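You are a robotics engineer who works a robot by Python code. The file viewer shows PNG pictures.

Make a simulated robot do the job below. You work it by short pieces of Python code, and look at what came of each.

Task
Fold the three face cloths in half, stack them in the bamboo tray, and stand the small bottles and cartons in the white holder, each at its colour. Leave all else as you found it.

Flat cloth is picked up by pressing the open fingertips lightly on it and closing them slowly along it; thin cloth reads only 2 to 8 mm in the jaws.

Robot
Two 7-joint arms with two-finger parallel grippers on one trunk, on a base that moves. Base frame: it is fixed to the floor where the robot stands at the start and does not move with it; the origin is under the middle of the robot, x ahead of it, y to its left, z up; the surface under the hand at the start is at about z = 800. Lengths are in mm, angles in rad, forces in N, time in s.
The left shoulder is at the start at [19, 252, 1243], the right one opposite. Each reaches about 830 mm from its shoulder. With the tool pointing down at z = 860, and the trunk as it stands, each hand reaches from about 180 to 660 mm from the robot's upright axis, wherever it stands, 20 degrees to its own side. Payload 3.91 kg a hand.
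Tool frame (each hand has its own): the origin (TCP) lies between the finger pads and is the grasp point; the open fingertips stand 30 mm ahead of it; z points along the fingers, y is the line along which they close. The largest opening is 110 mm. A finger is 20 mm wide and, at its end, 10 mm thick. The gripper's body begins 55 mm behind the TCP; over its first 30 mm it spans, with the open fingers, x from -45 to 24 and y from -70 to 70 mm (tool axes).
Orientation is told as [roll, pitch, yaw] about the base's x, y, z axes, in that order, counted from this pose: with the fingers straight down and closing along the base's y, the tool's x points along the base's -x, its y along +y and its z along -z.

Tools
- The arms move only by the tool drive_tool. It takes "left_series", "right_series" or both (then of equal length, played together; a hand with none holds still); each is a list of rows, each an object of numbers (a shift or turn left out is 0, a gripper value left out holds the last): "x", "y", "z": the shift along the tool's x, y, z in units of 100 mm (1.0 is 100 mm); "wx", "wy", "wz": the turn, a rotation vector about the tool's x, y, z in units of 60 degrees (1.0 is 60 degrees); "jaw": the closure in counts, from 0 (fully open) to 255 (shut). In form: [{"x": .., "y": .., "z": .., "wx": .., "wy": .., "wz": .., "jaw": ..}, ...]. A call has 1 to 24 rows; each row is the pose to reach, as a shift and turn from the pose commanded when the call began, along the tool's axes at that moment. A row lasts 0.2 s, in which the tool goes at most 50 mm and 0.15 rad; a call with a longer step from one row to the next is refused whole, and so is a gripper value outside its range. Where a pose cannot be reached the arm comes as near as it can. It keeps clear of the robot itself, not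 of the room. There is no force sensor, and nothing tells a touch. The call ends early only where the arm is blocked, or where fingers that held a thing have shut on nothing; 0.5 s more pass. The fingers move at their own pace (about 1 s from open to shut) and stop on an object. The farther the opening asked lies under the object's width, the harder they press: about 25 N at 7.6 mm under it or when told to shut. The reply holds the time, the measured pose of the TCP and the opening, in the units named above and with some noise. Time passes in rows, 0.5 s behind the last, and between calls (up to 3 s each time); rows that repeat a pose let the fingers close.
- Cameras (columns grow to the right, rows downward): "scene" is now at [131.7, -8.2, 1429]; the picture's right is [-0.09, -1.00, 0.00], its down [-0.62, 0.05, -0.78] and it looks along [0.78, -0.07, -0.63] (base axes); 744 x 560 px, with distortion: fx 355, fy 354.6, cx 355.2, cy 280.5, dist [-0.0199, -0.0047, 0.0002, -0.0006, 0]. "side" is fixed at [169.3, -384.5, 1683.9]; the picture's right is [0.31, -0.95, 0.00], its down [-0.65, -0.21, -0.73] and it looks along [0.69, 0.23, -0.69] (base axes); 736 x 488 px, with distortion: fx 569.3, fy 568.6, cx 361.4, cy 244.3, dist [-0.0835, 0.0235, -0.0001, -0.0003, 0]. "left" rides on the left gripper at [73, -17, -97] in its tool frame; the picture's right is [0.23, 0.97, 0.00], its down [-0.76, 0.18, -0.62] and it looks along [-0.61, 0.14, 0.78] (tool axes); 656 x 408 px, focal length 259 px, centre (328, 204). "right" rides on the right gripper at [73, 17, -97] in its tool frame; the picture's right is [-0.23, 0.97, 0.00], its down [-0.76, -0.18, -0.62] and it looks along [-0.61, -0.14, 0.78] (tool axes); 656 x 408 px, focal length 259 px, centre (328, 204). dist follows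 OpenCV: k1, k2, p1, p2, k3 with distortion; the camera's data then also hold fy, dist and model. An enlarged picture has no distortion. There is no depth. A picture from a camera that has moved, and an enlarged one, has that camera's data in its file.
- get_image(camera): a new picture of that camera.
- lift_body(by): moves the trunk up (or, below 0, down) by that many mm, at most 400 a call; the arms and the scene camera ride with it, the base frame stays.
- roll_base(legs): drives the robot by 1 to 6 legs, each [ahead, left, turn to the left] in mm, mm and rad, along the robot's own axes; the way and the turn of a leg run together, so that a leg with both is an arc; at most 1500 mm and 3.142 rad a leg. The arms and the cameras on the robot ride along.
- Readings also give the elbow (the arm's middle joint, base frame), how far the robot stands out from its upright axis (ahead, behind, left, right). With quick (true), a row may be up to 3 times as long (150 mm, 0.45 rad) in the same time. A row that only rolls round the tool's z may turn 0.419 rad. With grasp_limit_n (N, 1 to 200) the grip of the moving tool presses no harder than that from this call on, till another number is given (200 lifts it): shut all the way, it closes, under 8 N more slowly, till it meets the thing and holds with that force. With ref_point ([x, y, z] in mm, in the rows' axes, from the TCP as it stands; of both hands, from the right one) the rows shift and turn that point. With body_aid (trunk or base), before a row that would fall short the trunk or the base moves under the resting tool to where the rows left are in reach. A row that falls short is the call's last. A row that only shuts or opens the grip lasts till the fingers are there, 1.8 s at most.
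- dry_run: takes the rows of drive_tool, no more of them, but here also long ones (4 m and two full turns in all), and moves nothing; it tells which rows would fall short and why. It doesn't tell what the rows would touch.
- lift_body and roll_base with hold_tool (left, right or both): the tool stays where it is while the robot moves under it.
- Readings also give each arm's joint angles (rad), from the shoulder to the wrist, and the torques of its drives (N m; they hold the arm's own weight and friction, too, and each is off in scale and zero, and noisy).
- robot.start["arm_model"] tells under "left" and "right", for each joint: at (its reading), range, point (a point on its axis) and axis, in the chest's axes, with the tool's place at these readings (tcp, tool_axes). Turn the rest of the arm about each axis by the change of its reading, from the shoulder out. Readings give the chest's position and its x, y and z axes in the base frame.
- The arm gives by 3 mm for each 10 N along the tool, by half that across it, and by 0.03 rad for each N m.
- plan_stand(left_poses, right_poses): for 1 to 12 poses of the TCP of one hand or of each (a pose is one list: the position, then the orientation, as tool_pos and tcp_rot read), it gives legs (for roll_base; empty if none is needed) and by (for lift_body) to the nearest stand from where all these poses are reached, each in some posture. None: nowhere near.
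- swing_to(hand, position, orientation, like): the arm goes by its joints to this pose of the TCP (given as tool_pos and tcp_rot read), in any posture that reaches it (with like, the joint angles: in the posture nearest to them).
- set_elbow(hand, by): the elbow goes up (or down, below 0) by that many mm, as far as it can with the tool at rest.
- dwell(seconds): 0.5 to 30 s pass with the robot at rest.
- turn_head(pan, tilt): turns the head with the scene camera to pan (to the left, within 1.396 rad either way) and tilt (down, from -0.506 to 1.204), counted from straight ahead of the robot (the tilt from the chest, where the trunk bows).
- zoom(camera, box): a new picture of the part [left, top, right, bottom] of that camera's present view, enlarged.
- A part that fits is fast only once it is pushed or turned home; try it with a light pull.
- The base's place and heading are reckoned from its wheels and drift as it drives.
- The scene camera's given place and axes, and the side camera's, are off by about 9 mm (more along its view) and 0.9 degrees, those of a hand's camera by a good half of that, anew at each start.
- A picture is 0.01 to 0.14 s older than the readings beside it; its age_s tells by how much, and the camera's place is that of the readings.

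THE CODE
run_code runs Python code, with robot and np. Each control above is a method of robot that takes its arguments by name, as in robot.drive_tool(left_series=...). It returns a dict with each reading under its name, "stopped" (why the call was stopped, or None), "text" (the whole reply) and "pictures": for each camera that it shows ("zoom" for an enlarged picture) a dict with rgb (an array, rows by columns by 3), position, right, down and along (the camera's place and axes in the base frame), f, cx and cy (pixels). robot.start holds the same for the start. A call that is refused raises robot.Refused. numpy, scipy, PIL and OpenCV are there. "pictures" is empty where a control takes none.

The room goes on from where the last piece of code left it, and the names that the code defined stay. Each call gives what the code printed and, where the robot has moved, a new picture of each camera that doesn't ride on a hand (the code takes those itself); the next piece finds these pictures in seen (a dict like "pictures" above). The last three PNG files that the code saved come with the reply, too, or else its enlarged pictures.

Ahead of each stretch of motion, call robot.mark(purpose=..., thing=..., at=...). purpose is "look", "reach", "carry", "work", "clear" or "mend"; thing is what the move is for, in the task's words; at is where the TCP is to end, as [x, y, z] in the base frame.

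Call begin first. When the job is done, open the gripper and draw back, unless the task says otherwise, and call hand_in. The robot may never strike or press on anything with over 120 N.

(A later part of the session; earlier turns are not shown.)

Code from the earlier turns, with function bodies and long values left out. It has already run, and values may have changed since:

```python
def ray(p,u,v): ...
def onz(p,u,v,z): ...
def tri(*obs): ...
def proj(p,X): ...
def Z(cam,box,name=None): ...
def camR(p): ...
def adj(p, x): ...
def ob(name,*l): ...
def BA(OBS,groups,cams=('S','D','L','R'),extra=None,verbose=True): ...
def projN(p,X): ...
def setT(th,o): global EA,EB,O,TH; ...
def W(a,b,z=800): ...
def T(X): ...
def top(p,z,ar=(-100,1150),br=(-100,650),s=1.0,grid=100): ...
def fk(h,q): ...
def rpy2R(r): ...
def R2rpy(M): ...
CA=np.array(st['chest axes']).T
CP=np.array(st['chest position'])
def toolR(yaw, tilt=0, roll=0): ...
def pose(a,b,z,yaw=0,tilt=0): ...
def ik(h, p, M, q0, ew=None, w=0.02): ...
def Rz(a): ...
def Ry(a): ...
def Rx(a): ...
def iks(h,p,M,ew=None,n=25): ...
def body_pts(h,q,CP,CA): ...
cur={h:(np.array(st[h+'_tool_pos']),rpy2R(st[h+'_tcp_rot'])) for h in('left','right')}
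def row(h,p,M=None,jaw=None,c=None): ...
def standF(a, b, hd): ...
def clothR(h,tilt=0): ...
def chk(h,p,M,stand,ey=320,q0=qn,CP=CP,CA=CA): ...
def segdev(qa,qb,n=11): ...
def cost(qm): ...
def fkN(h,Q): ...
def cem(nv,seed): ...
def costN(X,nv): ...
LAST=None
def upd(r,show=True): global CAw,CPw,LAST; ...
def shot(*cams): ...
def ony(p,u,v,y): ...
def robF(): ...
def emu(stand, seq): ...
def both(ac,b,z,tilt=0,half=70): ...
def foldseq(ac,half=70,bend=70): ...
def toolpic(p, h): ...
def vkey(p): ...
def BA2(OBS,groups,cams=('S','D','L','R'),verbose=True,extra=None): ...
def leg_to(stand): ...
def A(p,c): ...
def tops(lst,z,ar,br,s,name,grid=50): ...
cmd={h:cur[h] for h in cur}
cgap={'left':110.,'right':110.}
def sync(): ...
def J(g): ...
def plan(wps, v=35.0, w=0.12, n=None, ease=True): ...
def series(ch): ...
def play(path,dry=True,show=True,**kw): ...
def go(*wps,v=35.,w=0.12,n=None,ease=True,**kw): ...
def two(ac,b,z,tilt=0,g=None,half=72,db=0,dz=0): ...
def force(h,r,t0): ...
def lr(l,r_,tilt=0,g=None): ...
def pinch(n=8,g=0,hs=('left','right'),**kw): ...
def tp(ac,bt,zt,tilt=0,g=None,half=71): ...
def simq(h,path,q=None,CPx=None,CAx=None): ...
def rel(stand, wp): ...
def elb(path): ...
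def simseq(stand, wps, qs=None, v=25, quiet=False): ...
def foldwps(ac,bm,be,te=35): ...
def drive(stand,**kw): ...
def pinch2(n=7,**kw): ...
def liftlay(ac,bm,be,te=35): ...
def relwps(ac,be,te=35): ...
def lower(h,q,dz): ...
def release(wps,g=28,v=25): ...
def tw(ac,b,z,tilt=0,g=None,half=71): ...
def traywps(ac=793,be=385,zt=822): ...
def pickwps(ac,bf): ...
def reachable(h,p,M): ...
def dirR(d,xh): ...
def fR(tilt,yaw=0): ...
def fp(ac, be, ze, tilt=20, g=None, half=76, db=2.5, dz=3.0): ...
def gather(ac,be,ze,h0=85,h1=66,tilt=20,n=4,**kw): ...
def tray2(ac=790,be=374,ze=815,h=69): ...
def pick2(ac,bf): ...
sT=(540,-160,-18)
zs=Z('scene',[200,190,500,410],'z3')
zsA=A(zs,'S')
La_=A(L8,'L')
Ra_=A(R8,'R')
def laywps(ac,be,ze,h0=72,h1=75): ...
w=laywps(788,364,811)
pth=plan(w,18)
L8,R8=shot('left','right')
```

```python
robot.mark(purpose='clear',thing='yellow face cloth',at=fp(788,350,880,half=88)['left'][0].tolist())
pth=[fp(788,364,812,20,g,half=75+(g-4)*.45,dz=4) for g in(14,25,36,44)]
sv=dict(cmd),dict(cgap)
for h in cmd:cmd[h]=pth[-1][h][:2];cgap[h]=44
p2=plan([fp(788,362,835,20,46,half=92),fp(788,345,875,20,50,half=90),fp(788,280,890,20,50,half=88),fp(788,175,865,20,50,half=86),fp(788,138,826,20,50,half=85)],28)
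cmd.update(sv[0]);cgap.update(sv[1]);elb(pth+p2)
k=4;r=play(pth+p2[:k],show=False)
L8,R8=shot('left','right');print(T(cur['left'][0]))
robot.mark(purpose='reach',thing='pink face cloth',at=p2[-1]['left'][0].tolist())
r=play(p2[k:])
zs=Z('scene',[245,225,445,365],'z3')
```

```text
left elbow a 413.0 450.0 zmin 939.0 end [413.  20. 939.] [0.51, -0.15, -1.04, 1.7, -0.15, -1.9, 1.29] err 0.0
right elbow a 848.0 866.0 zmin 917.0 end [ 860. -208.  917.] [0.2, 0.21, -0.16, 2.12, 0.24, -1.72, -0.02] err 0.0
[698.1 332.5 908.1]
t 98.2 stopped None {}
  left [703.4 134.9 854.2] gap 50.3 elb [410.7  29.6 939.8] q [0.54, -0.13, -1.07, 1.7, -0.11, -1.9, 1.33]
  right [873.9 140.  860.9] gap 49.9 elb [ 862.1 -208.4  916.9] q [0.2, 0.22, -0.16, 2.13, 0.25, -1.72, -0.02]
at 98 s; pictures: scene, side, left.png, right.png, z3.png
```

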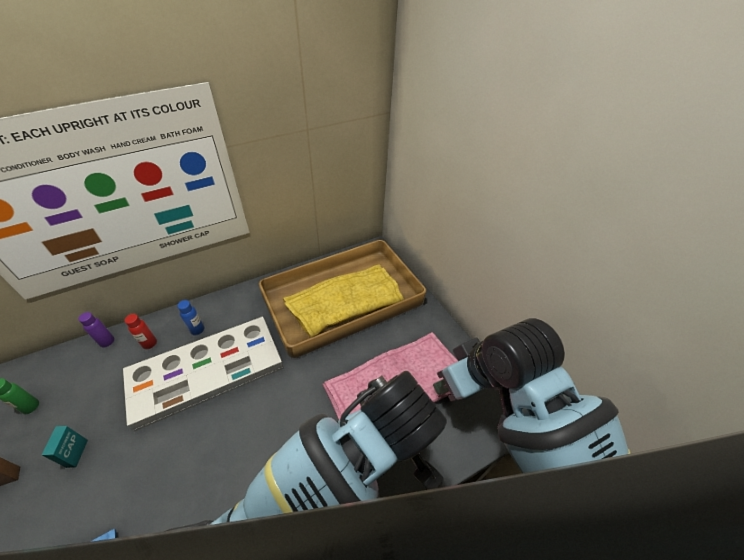

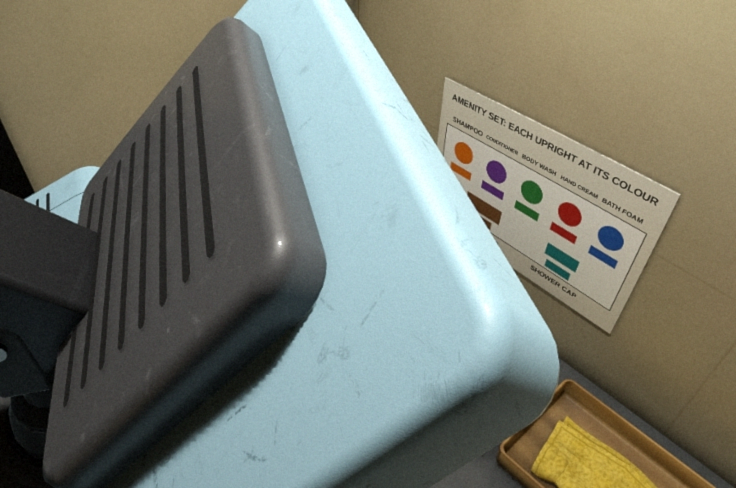

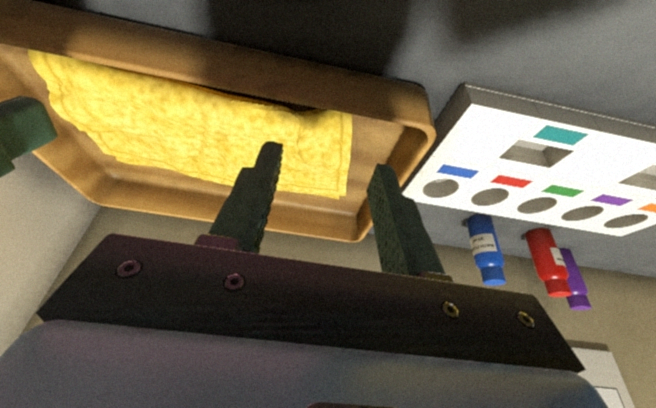

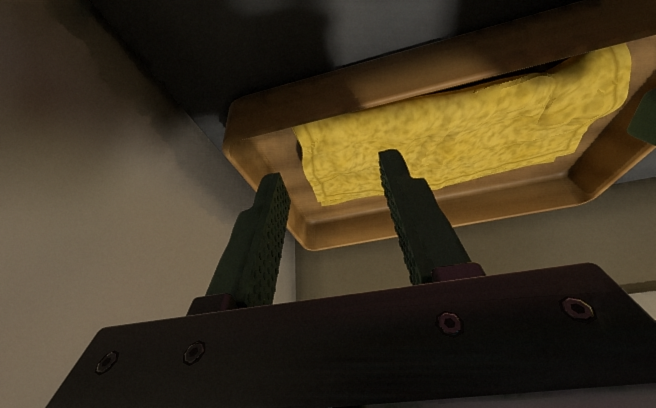

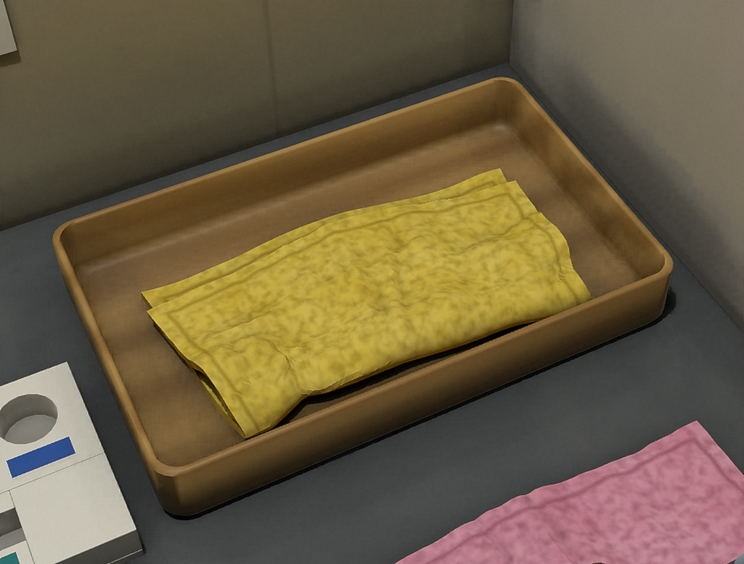

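```python
zd=Z('side',[500,390,700,488],'z2')
tops([A(zs,'S'),A(zd,'D')],809,(610,970),(310,560),2,'t1')
zA=A(zs,'S')
for n,uv,z in[('botL',(141,292),805),('topL',(147,311),811),('botR',(500,169),805),('topR',(517,181),811),('foldL',(246,437),807),('foldR',(590,298),807)]:print(n,T(onz(zA,*uv,z)))
L9,R9=shot('left','right')
tops([A(L9,'L'),A(R9,'R')],805,(620,960),(60,330),1.8,'t2')
```

```text
botL [664.3 491.7 805. ]
topL [662.3 470.5 811. ]
botR [912.2 493.5 805. ]
topR [913.7 473.4 811. ]
foldL [684.8 363.7 807. ]
foldR [907.6 369.5 807. ]
at 98 s; pictures: left.png, right.png, t2.png
```

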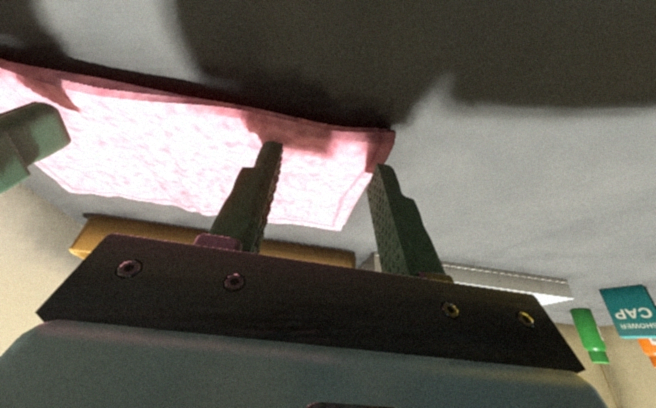

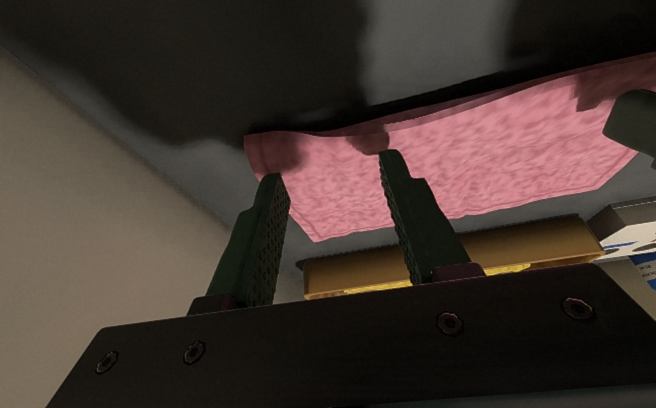

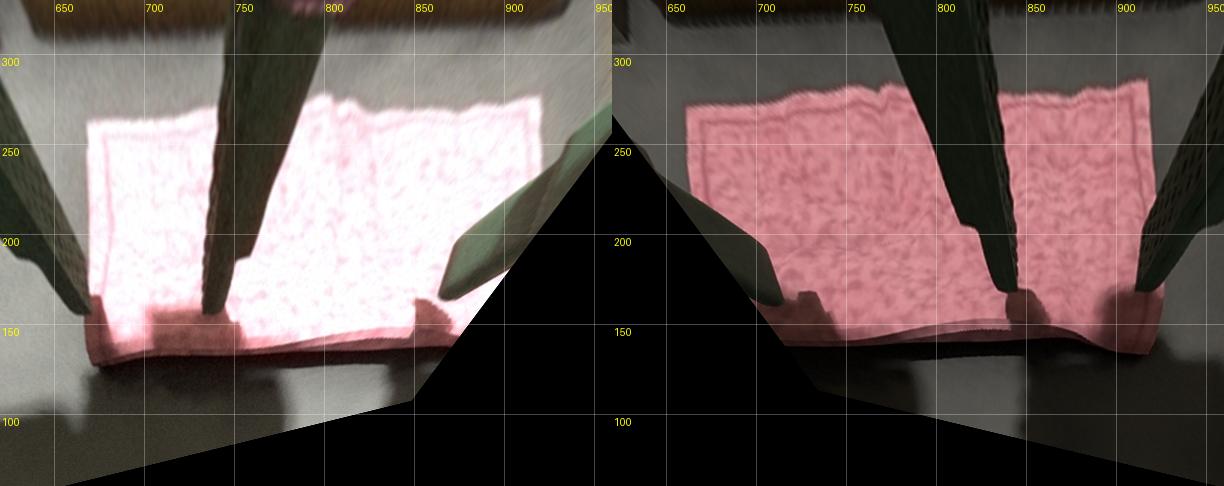

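```python
def laywps(ac,be,ze,h0=72,h1=75,te=33):return [fp(ac,be+85,ze+176,26,half=h0),fp(ac,be+134,ze+156,28,half=h1),fp(ac,be+120,ze+126,27,half=h1),fp(ac,be+80,ze+82,26,half=h1),fp(ac,be+36,ze+38,28,half=h1),fp(ac,be,ze,te,half=h1)]
sNow=(544.2,-159.4,-17.3)
w=[fp(794,137.5,802,34,half=85),fp(794,137.5,802,34,half=66),fp(794,142,825,33,half=68),fp(793,185,895,28,half=70),fp(790,300,995,25,half=72)]+laywps(788,366,823)
simseq(sNow,w);print(emu(sNow,w))
tqa={h:np.array(LAST[h+'_joint torques']) for h in cur}
robot.mark(purpose='reach',thing='pink face cloth',at=w[0]['left'][0].tolist())
r=go(fp(794,137,815,31,50,half=85),fp(794,137.5,802,34,50,half=85),v=9,w=.1)
print({h:(force(h,r,tqa[h]),(cur[h][0]-cmd[h][0]).round(1)) for h in cur})
zl=Z('left',[180,80,480,260],'z1');zr=Z('right',[180,80,480,260],'z2')
```

```text
(544.2, -159.4, -17.3) left elb a 403.0 505.0 z 935.0 q2min -0.38 q4 0.69..1.71 q6min -1.99 err 10.5
(544.2, -159.4, -17.3) right elb a 838.0 919.0 z 914.0 q2min -0.08 q4 0.57..2.22 q6min -1.94 err 0.0
every row is in reach
t 99.6 stopped None {}
  left [709.5 126.2 831.6] gap 48.8 elb [405.   21.5 936.1] q [0.53, -0.12, -1.24, 1.63, -0.33, -1.81, 1.44]
  right [879.2 131.5 834.9] gap 49.9 elb [ 850.4 -273.1  920.1] q [-0.0, 0.23, -0.1, 2.15, 0.26, -1.31, -0.08]
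{'left': (3.9, array([-0.6, -0.3,  2.1])), 'right': (-0.2, array([-0.1, -0.2, -0.6]))}
at 100 s; pictures: scene, side, z1.png, z2.png
```

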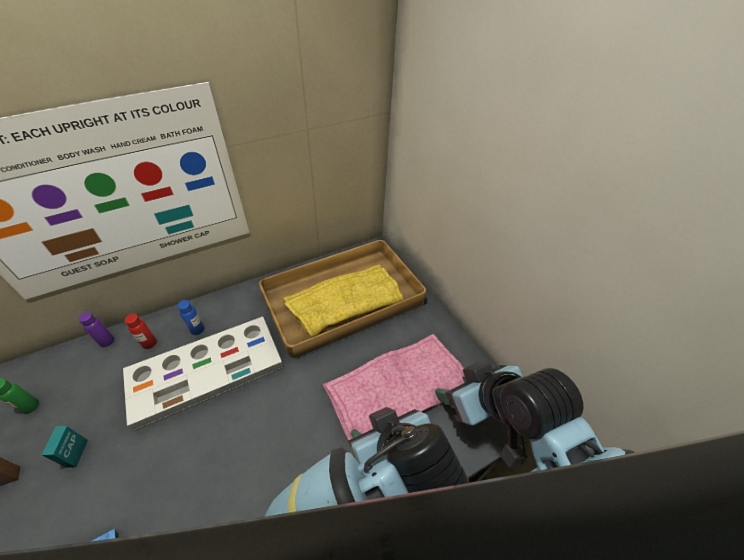

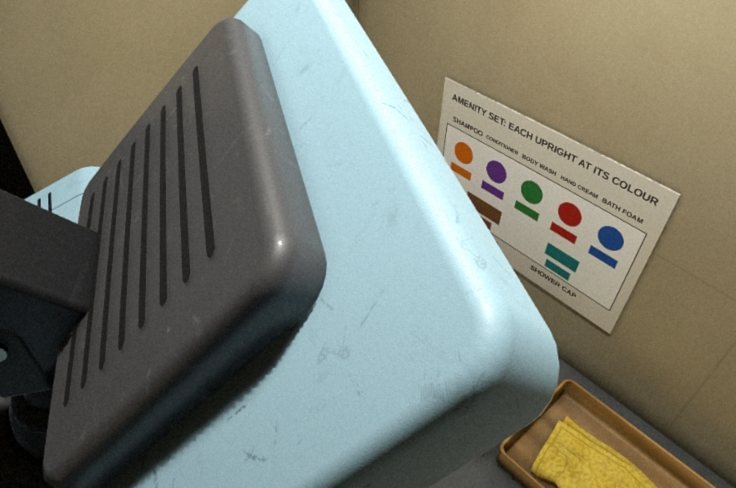

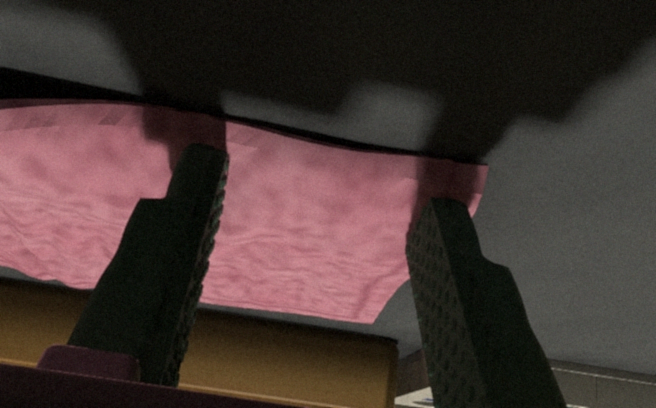

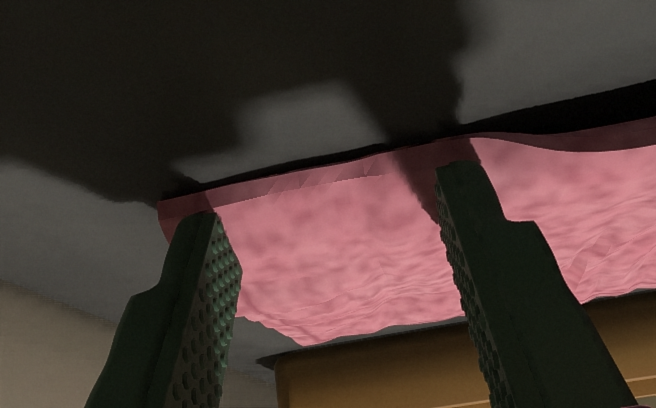

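```python
r=go(fp(794,137.5,800.3,34,50,half=85,dz=1.3),n=1,ease=False)
F={h:(force(h,r,tqa[h]),(cur[h][0]-cmd[h][0]).round(1)) for h in cur};print(F)
if F['right'][1][2]>1.0:
    robot.mark(purpose='work',thing='pink face cloth',at=w[1]['left'][0].tolist())
    r=gather(794,137.5,800.1,h1=67,tilt=34,dz=1.3)
zl=Z('left',[130,50,530,290],'z1');zr=Z('right',[130,50,530,290],'z2')
```

```text
t 100.0 stopped None {}
  left [709.5 126.1 831.8] gap 49.0 elb [405.   21.5 936.1] q [0.53, -0.12, -1.24, 1.63, -0.33, -1.81, 1.44]
  right [879.3 131.8 833.9] gap 49.9 elb [ 850.4 -273.1  920.1] q [-0.0, 0.23, -0.1, 2.14, 0.26, -1.31, -0.08]
{'left': (5.0, array([-0.6, -0.2,  2.3])), 'right': (3.4, array([ 0.1, -0.4,  1.8]))}
t 101.3 stopped None {}
  left [725.8 125.8 830.9] gap 7.2 elb [422.5  41.  947.9] q [0.61, -0.14, -1.31, 1.56, -0.25, -1.82, 1.53]
  right [861.5 131.9 834.5] gap 9.2 elb [ 835.1 -273.   917.1] q [-0.02, 0.19, -0.13, 2.16, 0.21, -1.31, -0.08]
at 101 s; pictures: scene, side, z1.png, z2.png
```

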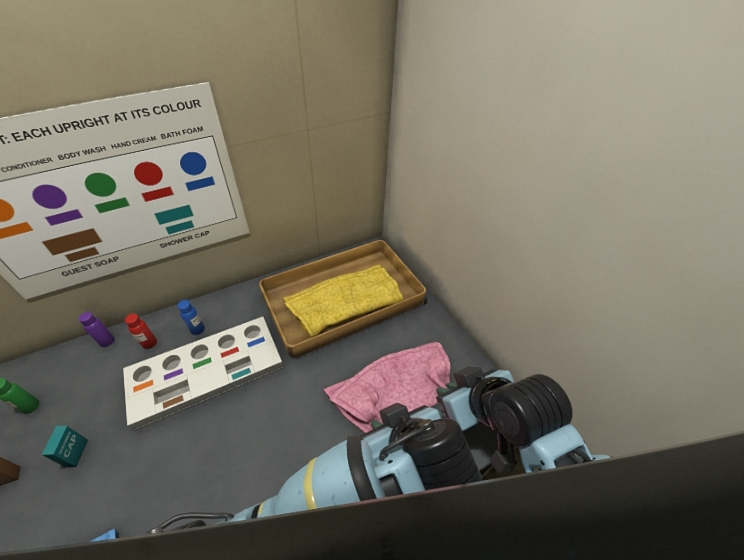

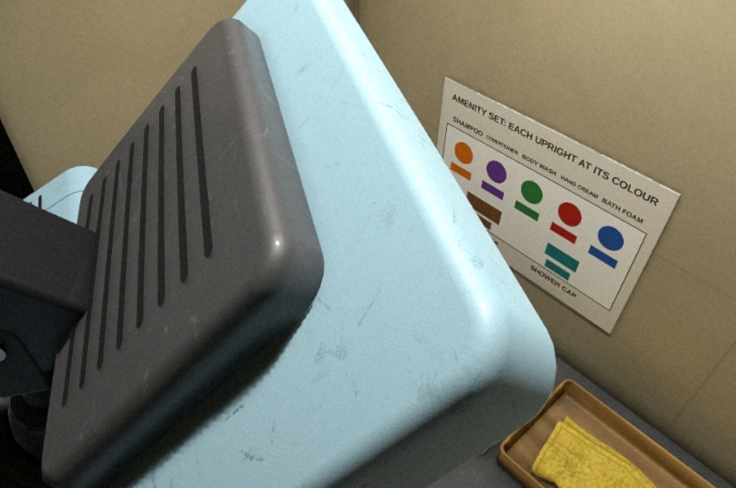

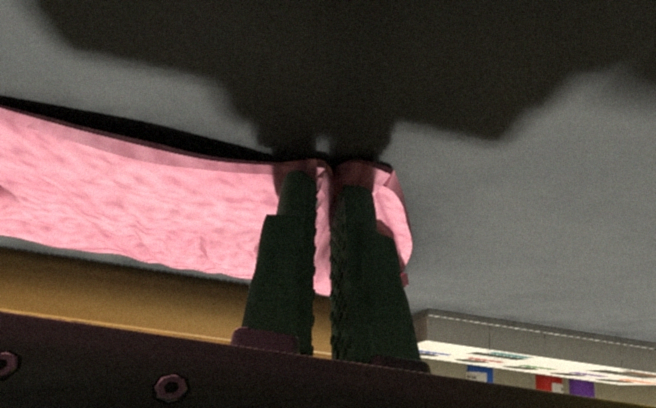

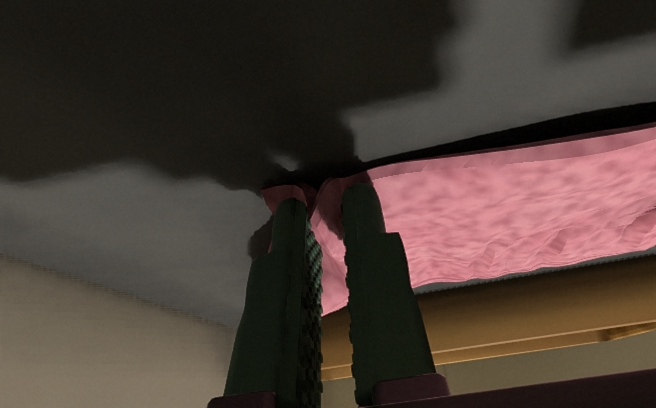

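```python
w=[fp(794,143,825,34,half=68,dz=2),fp(793,190,895,33,half=70,dz=2),fp(790,290,985,32,half=72,dz=2),fp(788,400,1003,28,half=72,dz=2)]
pth=plan(w,24);elb(pth)
q,_=simseq(sNow,w+laywps(788,366,823)[1:])
robot.mark(purpose='carry',thing='pink face cloth',at=fp(788,366,823,33,half=74)['left'][0].tolist())
r=play(pth)
L8,R8=shot('left','right');zd=Z('side',[480,360,736,488],'z3')
```

```text
left elbow a 423.0 500.0 zmin 950.0 end [ 500.  134. 1058.] [1.05, -0.34, -0.45, 1.26, -0.25, -1.81, 0.76] err 0.0
right elbow a 835.0 860.0 zmin 913.0 end [ 853.   45. 1044.] [1.05, -0.03, -0.23, 1.39, 0.2, -1.72, -0.0] err 0.0
(544.2, -159.4, -17.3) left elb a 423.0 505.0 z 949.0 q2min -0.36 q4 0.70..1.72 q6min -1.98 err 0.0
(544.2, -159.4, -17.3) right elb a 836.0 859.0 z 913.0 q2min -0.13 q4 0.59..2.23 q6min -1.87 err 0.0
t 106.6 stopped None {}
  left [ 717.5  392.7 1032.9] gap 6.4 elb [ 412.7  251.4 1220. ] q [1.71, 0.07, -1.61, 1.27, 1.03, -1.48, 1.54]
  right [ 858.8  398.1 1037.4] gap 8.7 elb [ 856.2   45.9 1043. ] q [1.05, -0.02, -0.24, 1.4, 0.22, -1.73, 0.0]
at 107 s; pictures: scene, side, left.png, right.png, z3.png
```

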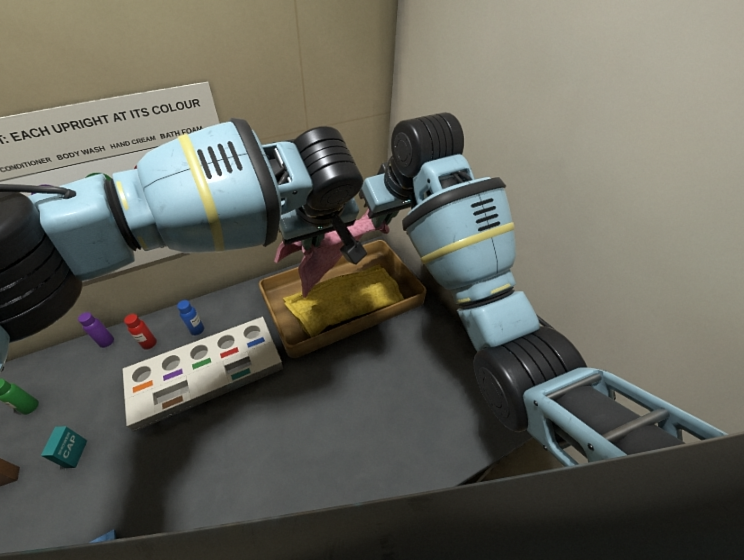

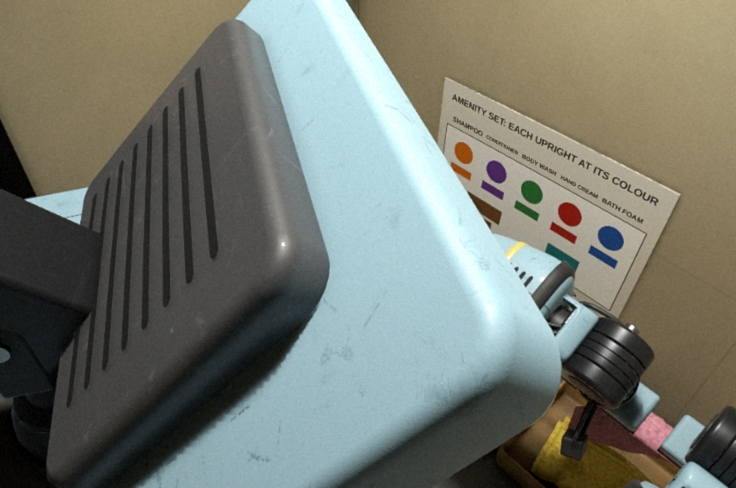

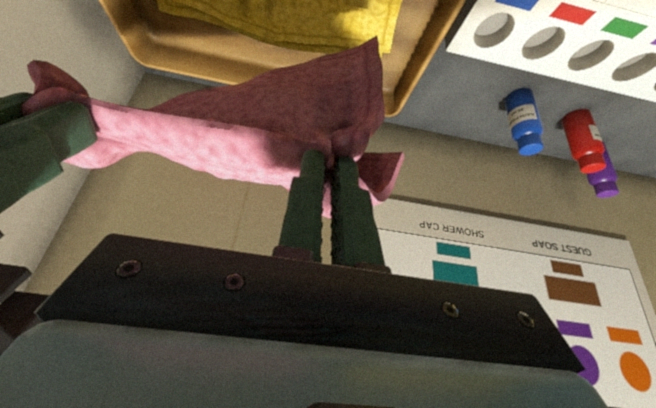

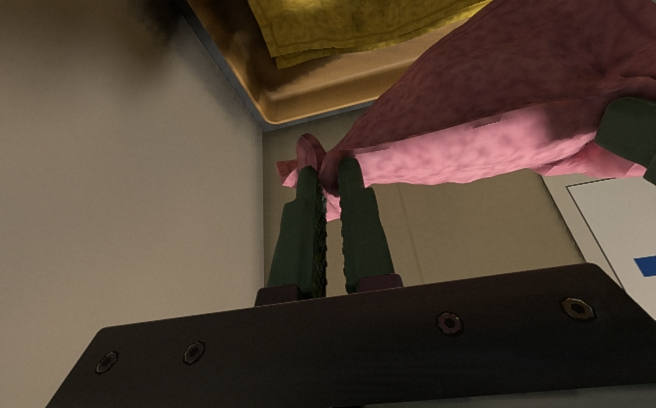

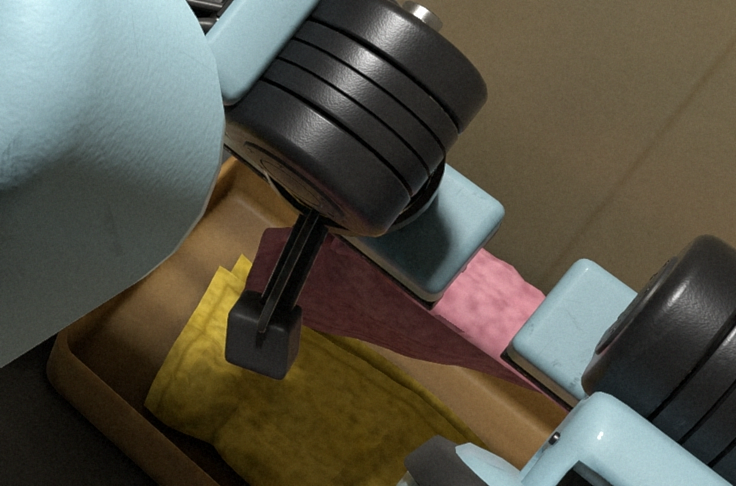

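```python
be,ze,ac=368,825,788
w=[fp(ac,be+90,ze+170,26,half=72,dz=2),fp(ac,be+128,ze+152,25,half=72,dz=2),fp(ac,be+117,ze+122,25,half=72,dz=2),fp(ac,be+78,ze+80,26,half=72,dz=2),fp(ac,be+36,ze+37,29,half=72,dz=2),fp(ac,be,ze,32,half=72,dz=3)]
pth=plan(w,17);elb(pth);print(len(pth))
r=play(pth)
print({h:(cur[h][0]-cmd[h][0]).round(1) for h in cur})
L8,R8=shot('left','right');zd=Z('side',[480,360,736,488],'z3')
```

```text
left elbow a 415.0 470.0 zmin 1124.0 end [ 430.  222. 1124.] [1.43, -0.0, -1.81, 1.17, 0.74, -1.27, 1.74] err 0.0
right elbow a 835.0 855.0 zmin 962.0 end [847. -40. 962.] [0.7, 0.03, -0.27, 1.39, 0.17, -1.3, -0.03] err 0.0
21
t 112.7 stopped None {}
  left [717.2 359.1 853.9] gap 6.2 elb [ 429.1  221.3 1123.9] q [1.43, -0.0, -1.8, 1.16, 0.74, -1.26, 1.73]
  right [858.2 364.2 860.1] gap 8.6 elb [845.3 -38.1 964.1] q [0.7, 0.02, -0.27, 1.38, 0.18, -1.3, -0.03]
{'left': array([ 0.3, -1.5,  1.2]), 'right': array([1.8, 1. , 1.4])}
at 113 s; pictures: scene, side, left.png, right.png, z3.png
```

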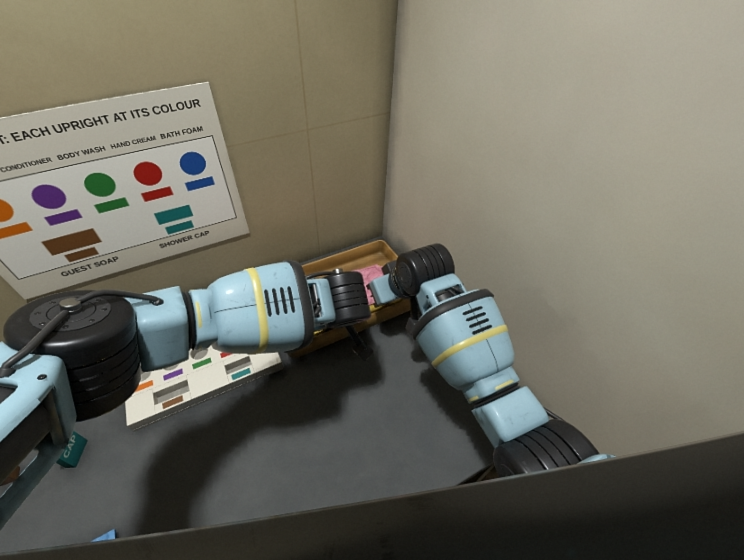

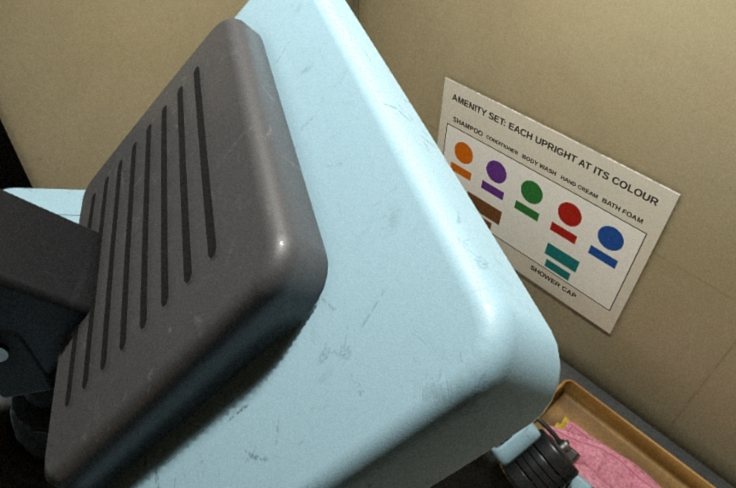

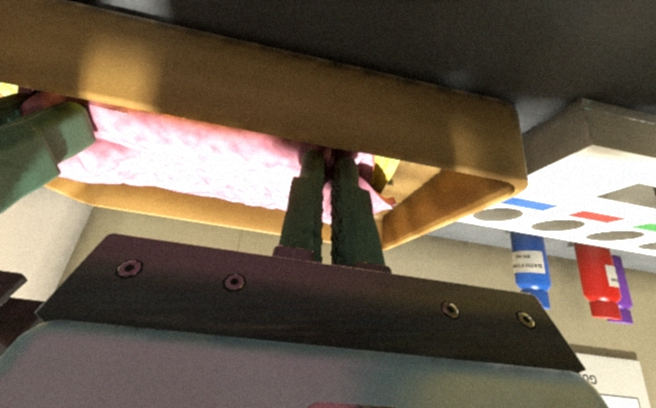

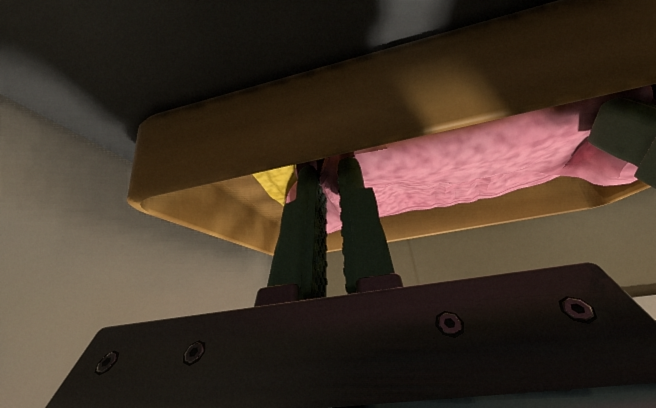

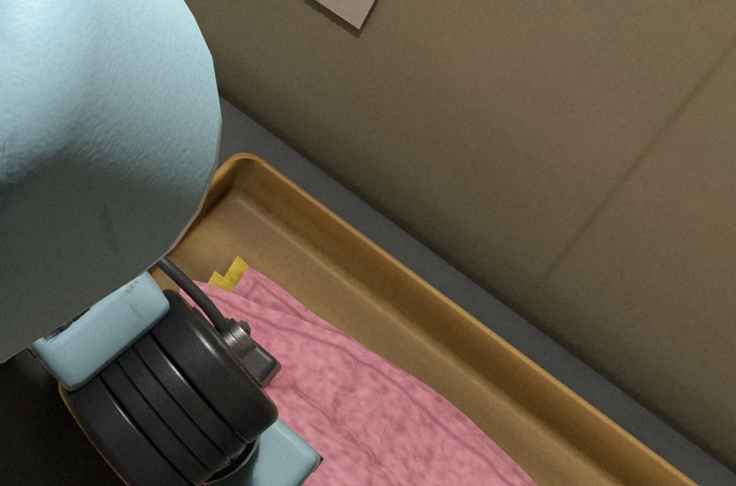

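```python
def bluewps(bf=52,tl=30):return [fp(193,bf,826,tl,half=85),fp(193,bf+2,802,tl,half=85),fp(193,bf+2,802,tl,half=67),fp(193,bf+8,825,tl,half=68),fp(200,bf+55,895,tl,half=70)]
def setz(h,q,z):
    z0=(CP+CA@fk(h,q)[2][3])[2];return lower(h,q,z-z0)
for sB in[(470,-330,25),(490,-300,30),(450,-330,22),(440,-370,20)]:
    up=[fp(788,366,850,32,half=92),fp(788,335,890,30,half=88),rel(sB,fp(193,52,880,30,half=85))]
    q,_=simseq(sNow,up,quiet=True)
    print({h:(CP+CA@fk(h,q[h])[2][3]).round().tolist() for h in q})
    for zl_,zr_ in[(950,1020)]:
        q2={'left':setz('left',q['left'],zl_),'right':q['right']};print(q2['left'].round(2).tolist(),q2['right'].round(2).tolist())
        q2,_=simseq(sB,bluewps()+[rel(sB,rel_) if False else fp(260,190,1000,30,half=72)],q2)
```

```text
{'left': [277.0, 460.0, 1200.0], 'right': [123.0, -126.0, 951.0]}
[0.55, 0.3, -0.39, 1.89, 0.41, -1.54, 0.08] [0.47, -0.33, -0.67, 1.68, -0.58, -1.82, 0.94]
(470, -330, 25) left elb a 99.0 146.0 z 936.0 q2min -0.03 q4 1.50..1.87 q6min -1.69 err 0.0
(470, -330, 25) right elb a 510.0 551.0 z 940.0 q2min -0.34 q4 1.46..1.70 q6min -1.97 err 0.0
{'left': [280.0, 457.0, 1202.0], 'right': [111.0, -122.0, 949.0]}
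[0.55, 0.3, -0.4, 1.88, 0.45, -1.54, 0.01] [0.43, -0.34, -0.69, 1.71, -0.64, -1.86, 1.0]
(490, -300, 30) left elb a 122.0 161.0 z 936.0 q2min -0.05 q4 1.53..1.86 q6min -1.70 err 0.0
(490, -300, 30) right elb a 496.0 561.0 z 938.0 q2min -0.38 q4 1.49..1.80 q6min -1.97 err 0.0
{'left': [270.0, 469.0, 1199.0], 'right': [104.0, -116.0, 949.0]}
[0.52, 0.35, -0.42, 1.96, 0.41, -1.55, 0.17] [0.41, -0.37, -0.65, 1.72, -0.63, -1.78, 0.85]
(450, -330, 22) left elb a 69.0 123.0 z 936.0 q2min 0.01 q4 1.57..1.94 q6min -1.72 err 0.0
(450, -330, 22) right elb a 497.0 538.0 z 939.0 q2min -0.37 q4 1.50..1.71 q6min -1.96 err 0.0
{'left': [281.0, 454.0, 1195.0], 'right': [128.0, -121.0, 955.0]}
[0.57, 0.27, -0.39, 1.86, 0.35, -1.55, 0.14] [0.48, -0.35, -0.59, 1.65, -0.57, -1.74, 0.8]
(440, -370, 20) left elb a 76.0 133.0 z 937.0 q2min -0.05 q4 1.41..1.84 q6min -1.66 err 0.0
(440, -370, 20) right elb a 492.0 527.0 z 944.0 q2min -0.36 q4 1.43..1.63 q6min -1.88 err 0.0
at 113 s; pictures: none, as the robot has not moved
```

```python
def unpinch(ac,be,ze,tl,h0,up,dz=3):
    pth=[fp(ac,be,ze,tl,g,half=h0+max(g-8,0)*.5,dz=dz) for g in(16,26,36,46)]
    sv=dict(cmd),dict(cgap)
    for h in cmd:cmd[h]=pth[-1][h][:2];cgap[h]=46
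    p2=plan(up,28);cmd.update(sv[0]);cgap.update(sv[1]);return pth+p2
sB=(490,-310,28)
pth=unpinch(788,368,825.5,32,72,[fp(788,366,848,32,48,half=91),fp(780,345,895,31,50,half=90)]);elb(pth)
robot.mark(purpose='clear',thing='pink face cloth',at=pth[-1]['left'][0].tolist())
r=play(pth)
L8,R8=shot('left','right')
hv=rel(sB,fp(200,60,885,30,50,half=87));qs={}
for h,z,q0 in(('left',955,[0.55,0.3,-0.4,1.88,0.45,-1.54,0.01]),('right',1030,[1.0,0,-1.3,1.7,0.3,-1.8,1.5])):
    qs[h],e=ik(h,CAw.T@(hv[h][0]-CPw),CAw.T@hv[h][1],np.array(q0),lambda pts:0.3*((CP+CA@pts[3])[2]-z),w=.005);print(h,qs[h].round(2).tolist(),e,CP+CA@fk(h,qs[h])[2][3])
    q=np.array(LAST[h+'_joint angles'])
    for s in np.linspace(0,1,5):print({k:T(v).round().tolist() for k,v in body_pts(h,q+(qs[h]-q)*s,CPw,CAw).items()})
q2,_=simseq(sB,bluewps()+[fp(260,190,1000,30,half=72)],qs)
```

```text
left elbow a 391.0 425.0 zmin 1124.0 end [ 391.  246. 1160.] [1.54, 0.13, -1.75, 1.48, 0.81, -1.44, 1.79] err 0.0
right elbow a 848.0 859.0 zmin 964.0 end [859. -39. 967.] [0.72, 0.06, -0.24, 1.6, 0.21, -1.54, -0.02] err 0.0
t 114.8 stopped None {}
  left [689.8 336.6 922.6] gap 49.0 elb [ 391.7  247.  1163.1] q [1.56, 0.13, -1.76, 1.48, 0.82, -1.44, 1.8]
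  right [870.7 340.4 928.4] gap 49.0 elb [860.2 -40.  966.9] q [0.72, 0.07, -0.24, 1.6, 0.21, -1.54, -0.02]
left [0.59, 0.31, -0.41, 1.87, 0.45, -1.55, 0.05] 1.2899077321821143e-05 [164.3 340.6 955. ]
{'elb': [392.0, 247.0, 1163.0], 'wr': [690.0, 237.0, 1085.0], 'tip': [690.0, 351.0, 897.0], 'cam': [707.0, 223.0, 968.0]}
{'elb': [371.0, 228.0, 1097.0], 'wr': [679.0, 227.0, 1101.0], 'tip': [721.0, 306.0, 900.0], 'cam': [694.0, 191.0, 988.0]}
{'elb': [342.0, 196.0, 1038.0], 'wr': [638.0, 246.0, 1110.0], 'tip': [712.0, 307.0, 912.0], 'cam': [652.0, 204.0, 999.0]}
{'elb': [307.0, 152.0, 989.0], 'wr': [566.0, 277.0, 1101.0], 'tip': [654.0, 339.0, 910.0], 'cam': [578.0, 241.0, 988.0]}
{'elb': [267.0, 98.0, 954.0], 'wr': [469.0, 296.0, 1078.0], 'tip': [547.0, 373.0, 887.0], 'cam': [469.0, 272.0, 960.0]}
right [1.06, 0.07, -1.31, 1.71, 0.34, -1.97, 1.78] 0.00010358252515853016 [ 277.  -247.7 1030. ]
{'elb': [860.0, -40.0, 966.0], 'wr': [871.0, 243.0, 1091.0], 'tip': [870.0, 355.0, 902.0], 'cam': [854.0, 227.0, 974.0]}
{'elb': [860.0, -18.0, 981.0], 'wr': [786.0, 251.0, 1115.0], 'tip': [786.0, 352.0, 920.0], 'cam': [757.0, 232.0, 1000.0]}
{'elb': [860.0, 2.0, 997.0], 'wr': [707.0, 239.0, 1122.0], 'tip': [722.0, 328.0, 921.0], 'cam': [673.0, 220.0, 1009.0]}
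{'elb': [860.0, 18.0, 1013.0], 'wr': [641.0, 212.0, 1111.0], 'tip': [684.0, 293.0, 911.0], 'cam': [609.0, 199.0, 997.0]}
{'elb': [862.0, 32.0, 1029.0], 'wr': [595.0, 176.0, 1084.0], 'tip': [673.0, 253.0, 893.0], 'cam': [571.0, 176.0, 966.0]}
(490, -310, 28) left elb a 113.0 154.0 z 940.0 q2min -0.01 q4 1.52..1.86 q6min -1.69 err 0.0
(490, -310, 28) right elb a 561.0 623.0 z 1009.0 q2min -0.01 q4 1.46..1.74 q6min -1.98 err 0.0
at 115 s; pictures: scene, side, left.png, right.png
```

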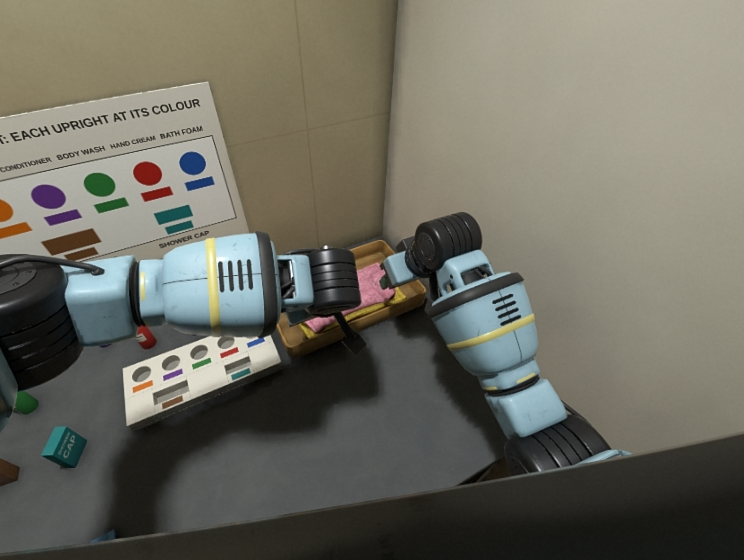

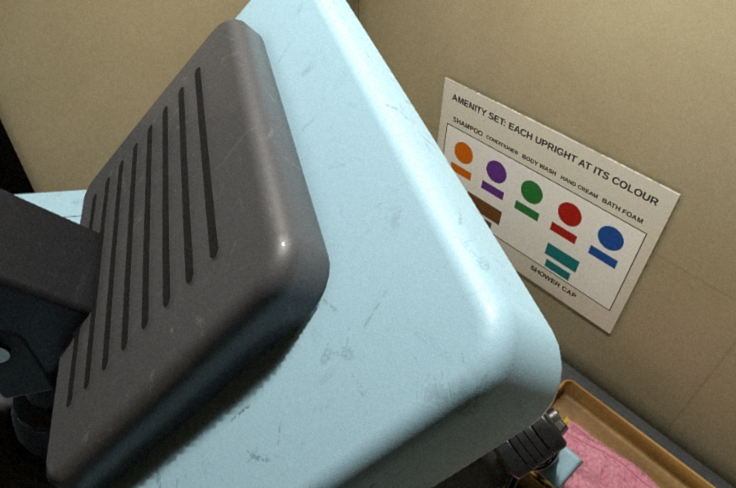

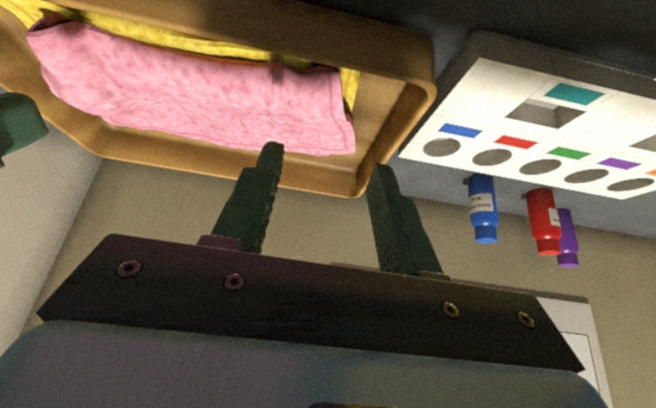

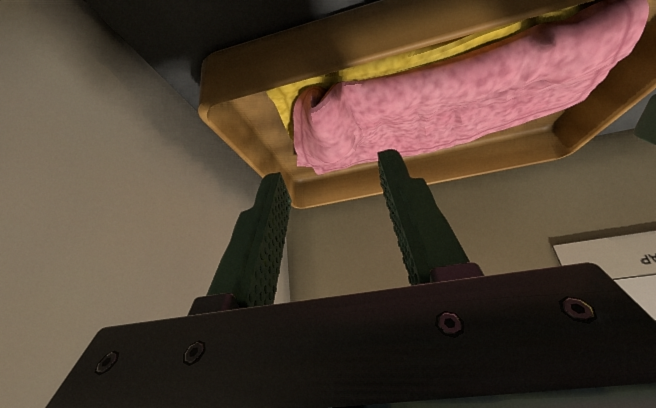

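```python
zl=Z('left',[0,0,400,200],'z1');zr=Z('right',[240,20,500,190],'z2');zs=Z('scene',[280,235,430,350],'z3')
```

```text
at 115 s; pictures: z1.png, z2.png, z3.png
```

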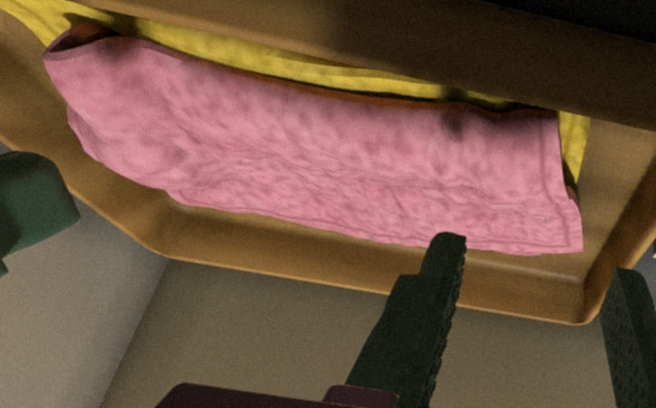

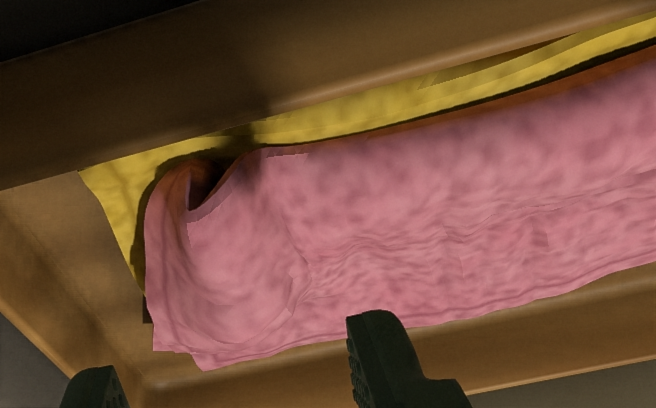

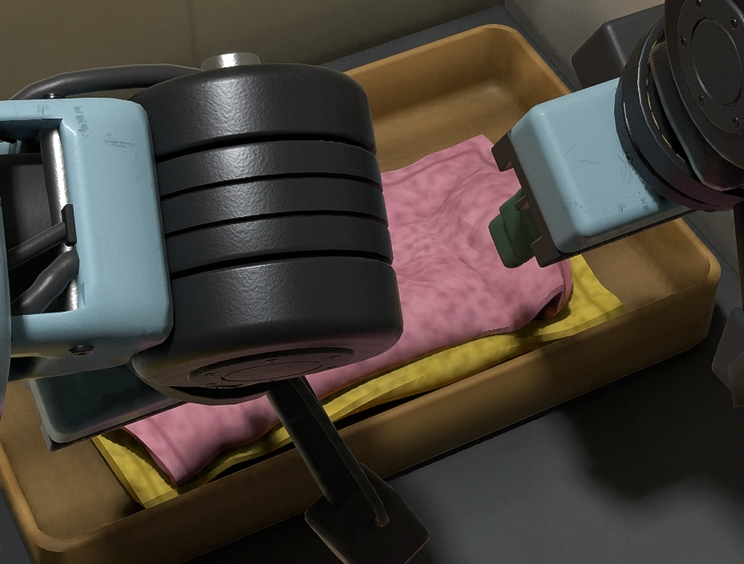

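```python
zlA,zrA,zsA=A(zl,'L'),A(zr,'R'),A(zs,'S')
for n,a,b,c in[('apex',(43,56),(188,220),(567,291)),('foot',(135,38),(262,148),(522,328)),('end',(100,26),(203,162),(548,322)),('farR top',(178,203),(203,371),(484,135))]:
    X,e=tri((zlA,*a),(zrA,*b),(zsA,*c));X2,e2=tri((zlA,*a),(zrA,*b));print(n,T(X),np.round(e,1),T(X2),np.round(e2,1))
print('yellow corner',T(onz(zrA,79,171,808)),T(onz(zsA,622,308,805)))
print('pinkL',T(tri((zlA,556,112),(zsA,178,486))[0]),tri((zlA,556,112),(zsA,178,486))[1])
z2=Z('right',[280,70,360,130],'z2');z1=Z('left',[10,5,110,75],'z1');z3=Z('scene',[365,270,415,315],'z3')
```

```text
apex [880.1 371.1 838.7] [2.1 3.7 2.8] [880.2 373.8 837.9] [2.6 2.6]
foot [857.4 371.2 821.1] [3.  2.8 3.5] [855.9 372.4 820. ] [2.3 2.3]
end [874.6 375.7 814.5] [2.5 3.7 2.8] [874.2 377.7 813.7] [2.8 2.8]
farR top [899.5 482.9 827.2] [2.7 3.1 1.3] [900.  485.6 826.2] [2.7 2.7]
yellow corner [913.7 378.9 808. ] [915.7 372.9 805. ]
pinkL [691.8 354.2 822.3] [1.5621775303354066, 1.5621775303353516]
at 115 s; pictures: z2.png, z1.png, z3.png
```

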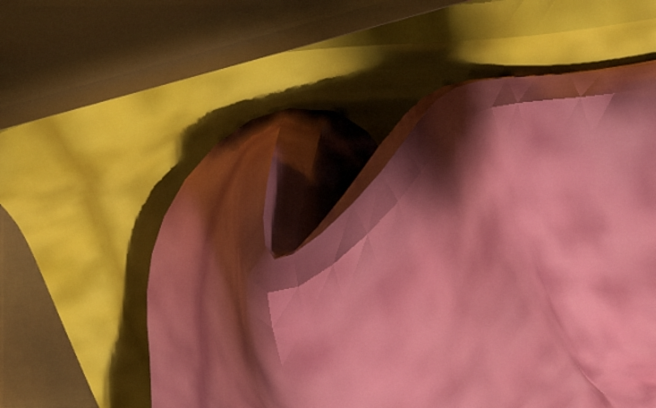

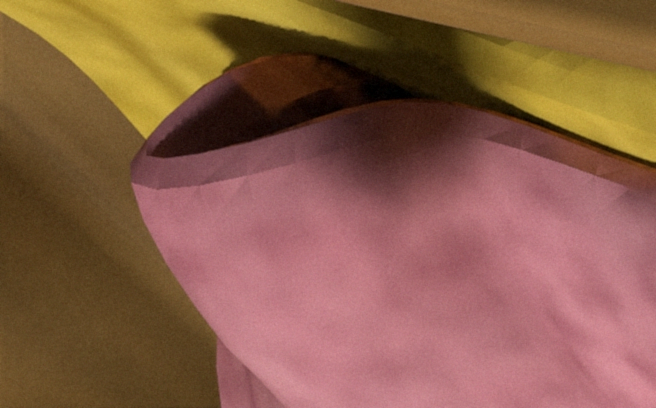

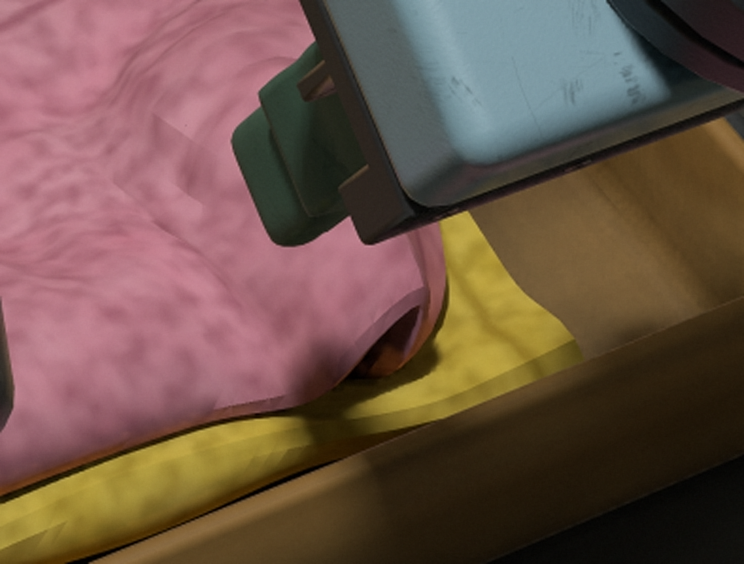

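```python
def swing(h,p,M,q):
    r=upd(robot.swing_to(hand=h,position=list(map(float,p)),orientation=R2rpy(M).tolist(),like=list(map(float,q))));cmd[h]=(np.array(p),M);return r
robot.mark(purpose='reach',thing='blue face cloth',at=hv['left'][0].tolist())
r=swing('left',hv['left'][0],hv['left'][1],qs['left'])
zs=Z('scene',[255,230,435,365],'z3');zd=Z('side',[500,390,700,488],'z2');L8,=shot('left')
```

```text
t 117.9 stopped None {}
  left [536.  363.2 913.6] gap 49.0 elb [264.9  98.1 956. ] q [0.58, 0.31, -0.42, 1.87, 0.45, -1.54, 0.05]
  right [870.3 340.9 929.5] gap 49.0 elb [859.6 -39.  967.9] q [0.72, 0.07, -0.24, 1.6, 0.21, -1.54, -0.02]
at 118 s; pictures: scene, side, z3.png, z2.png, left.png
```

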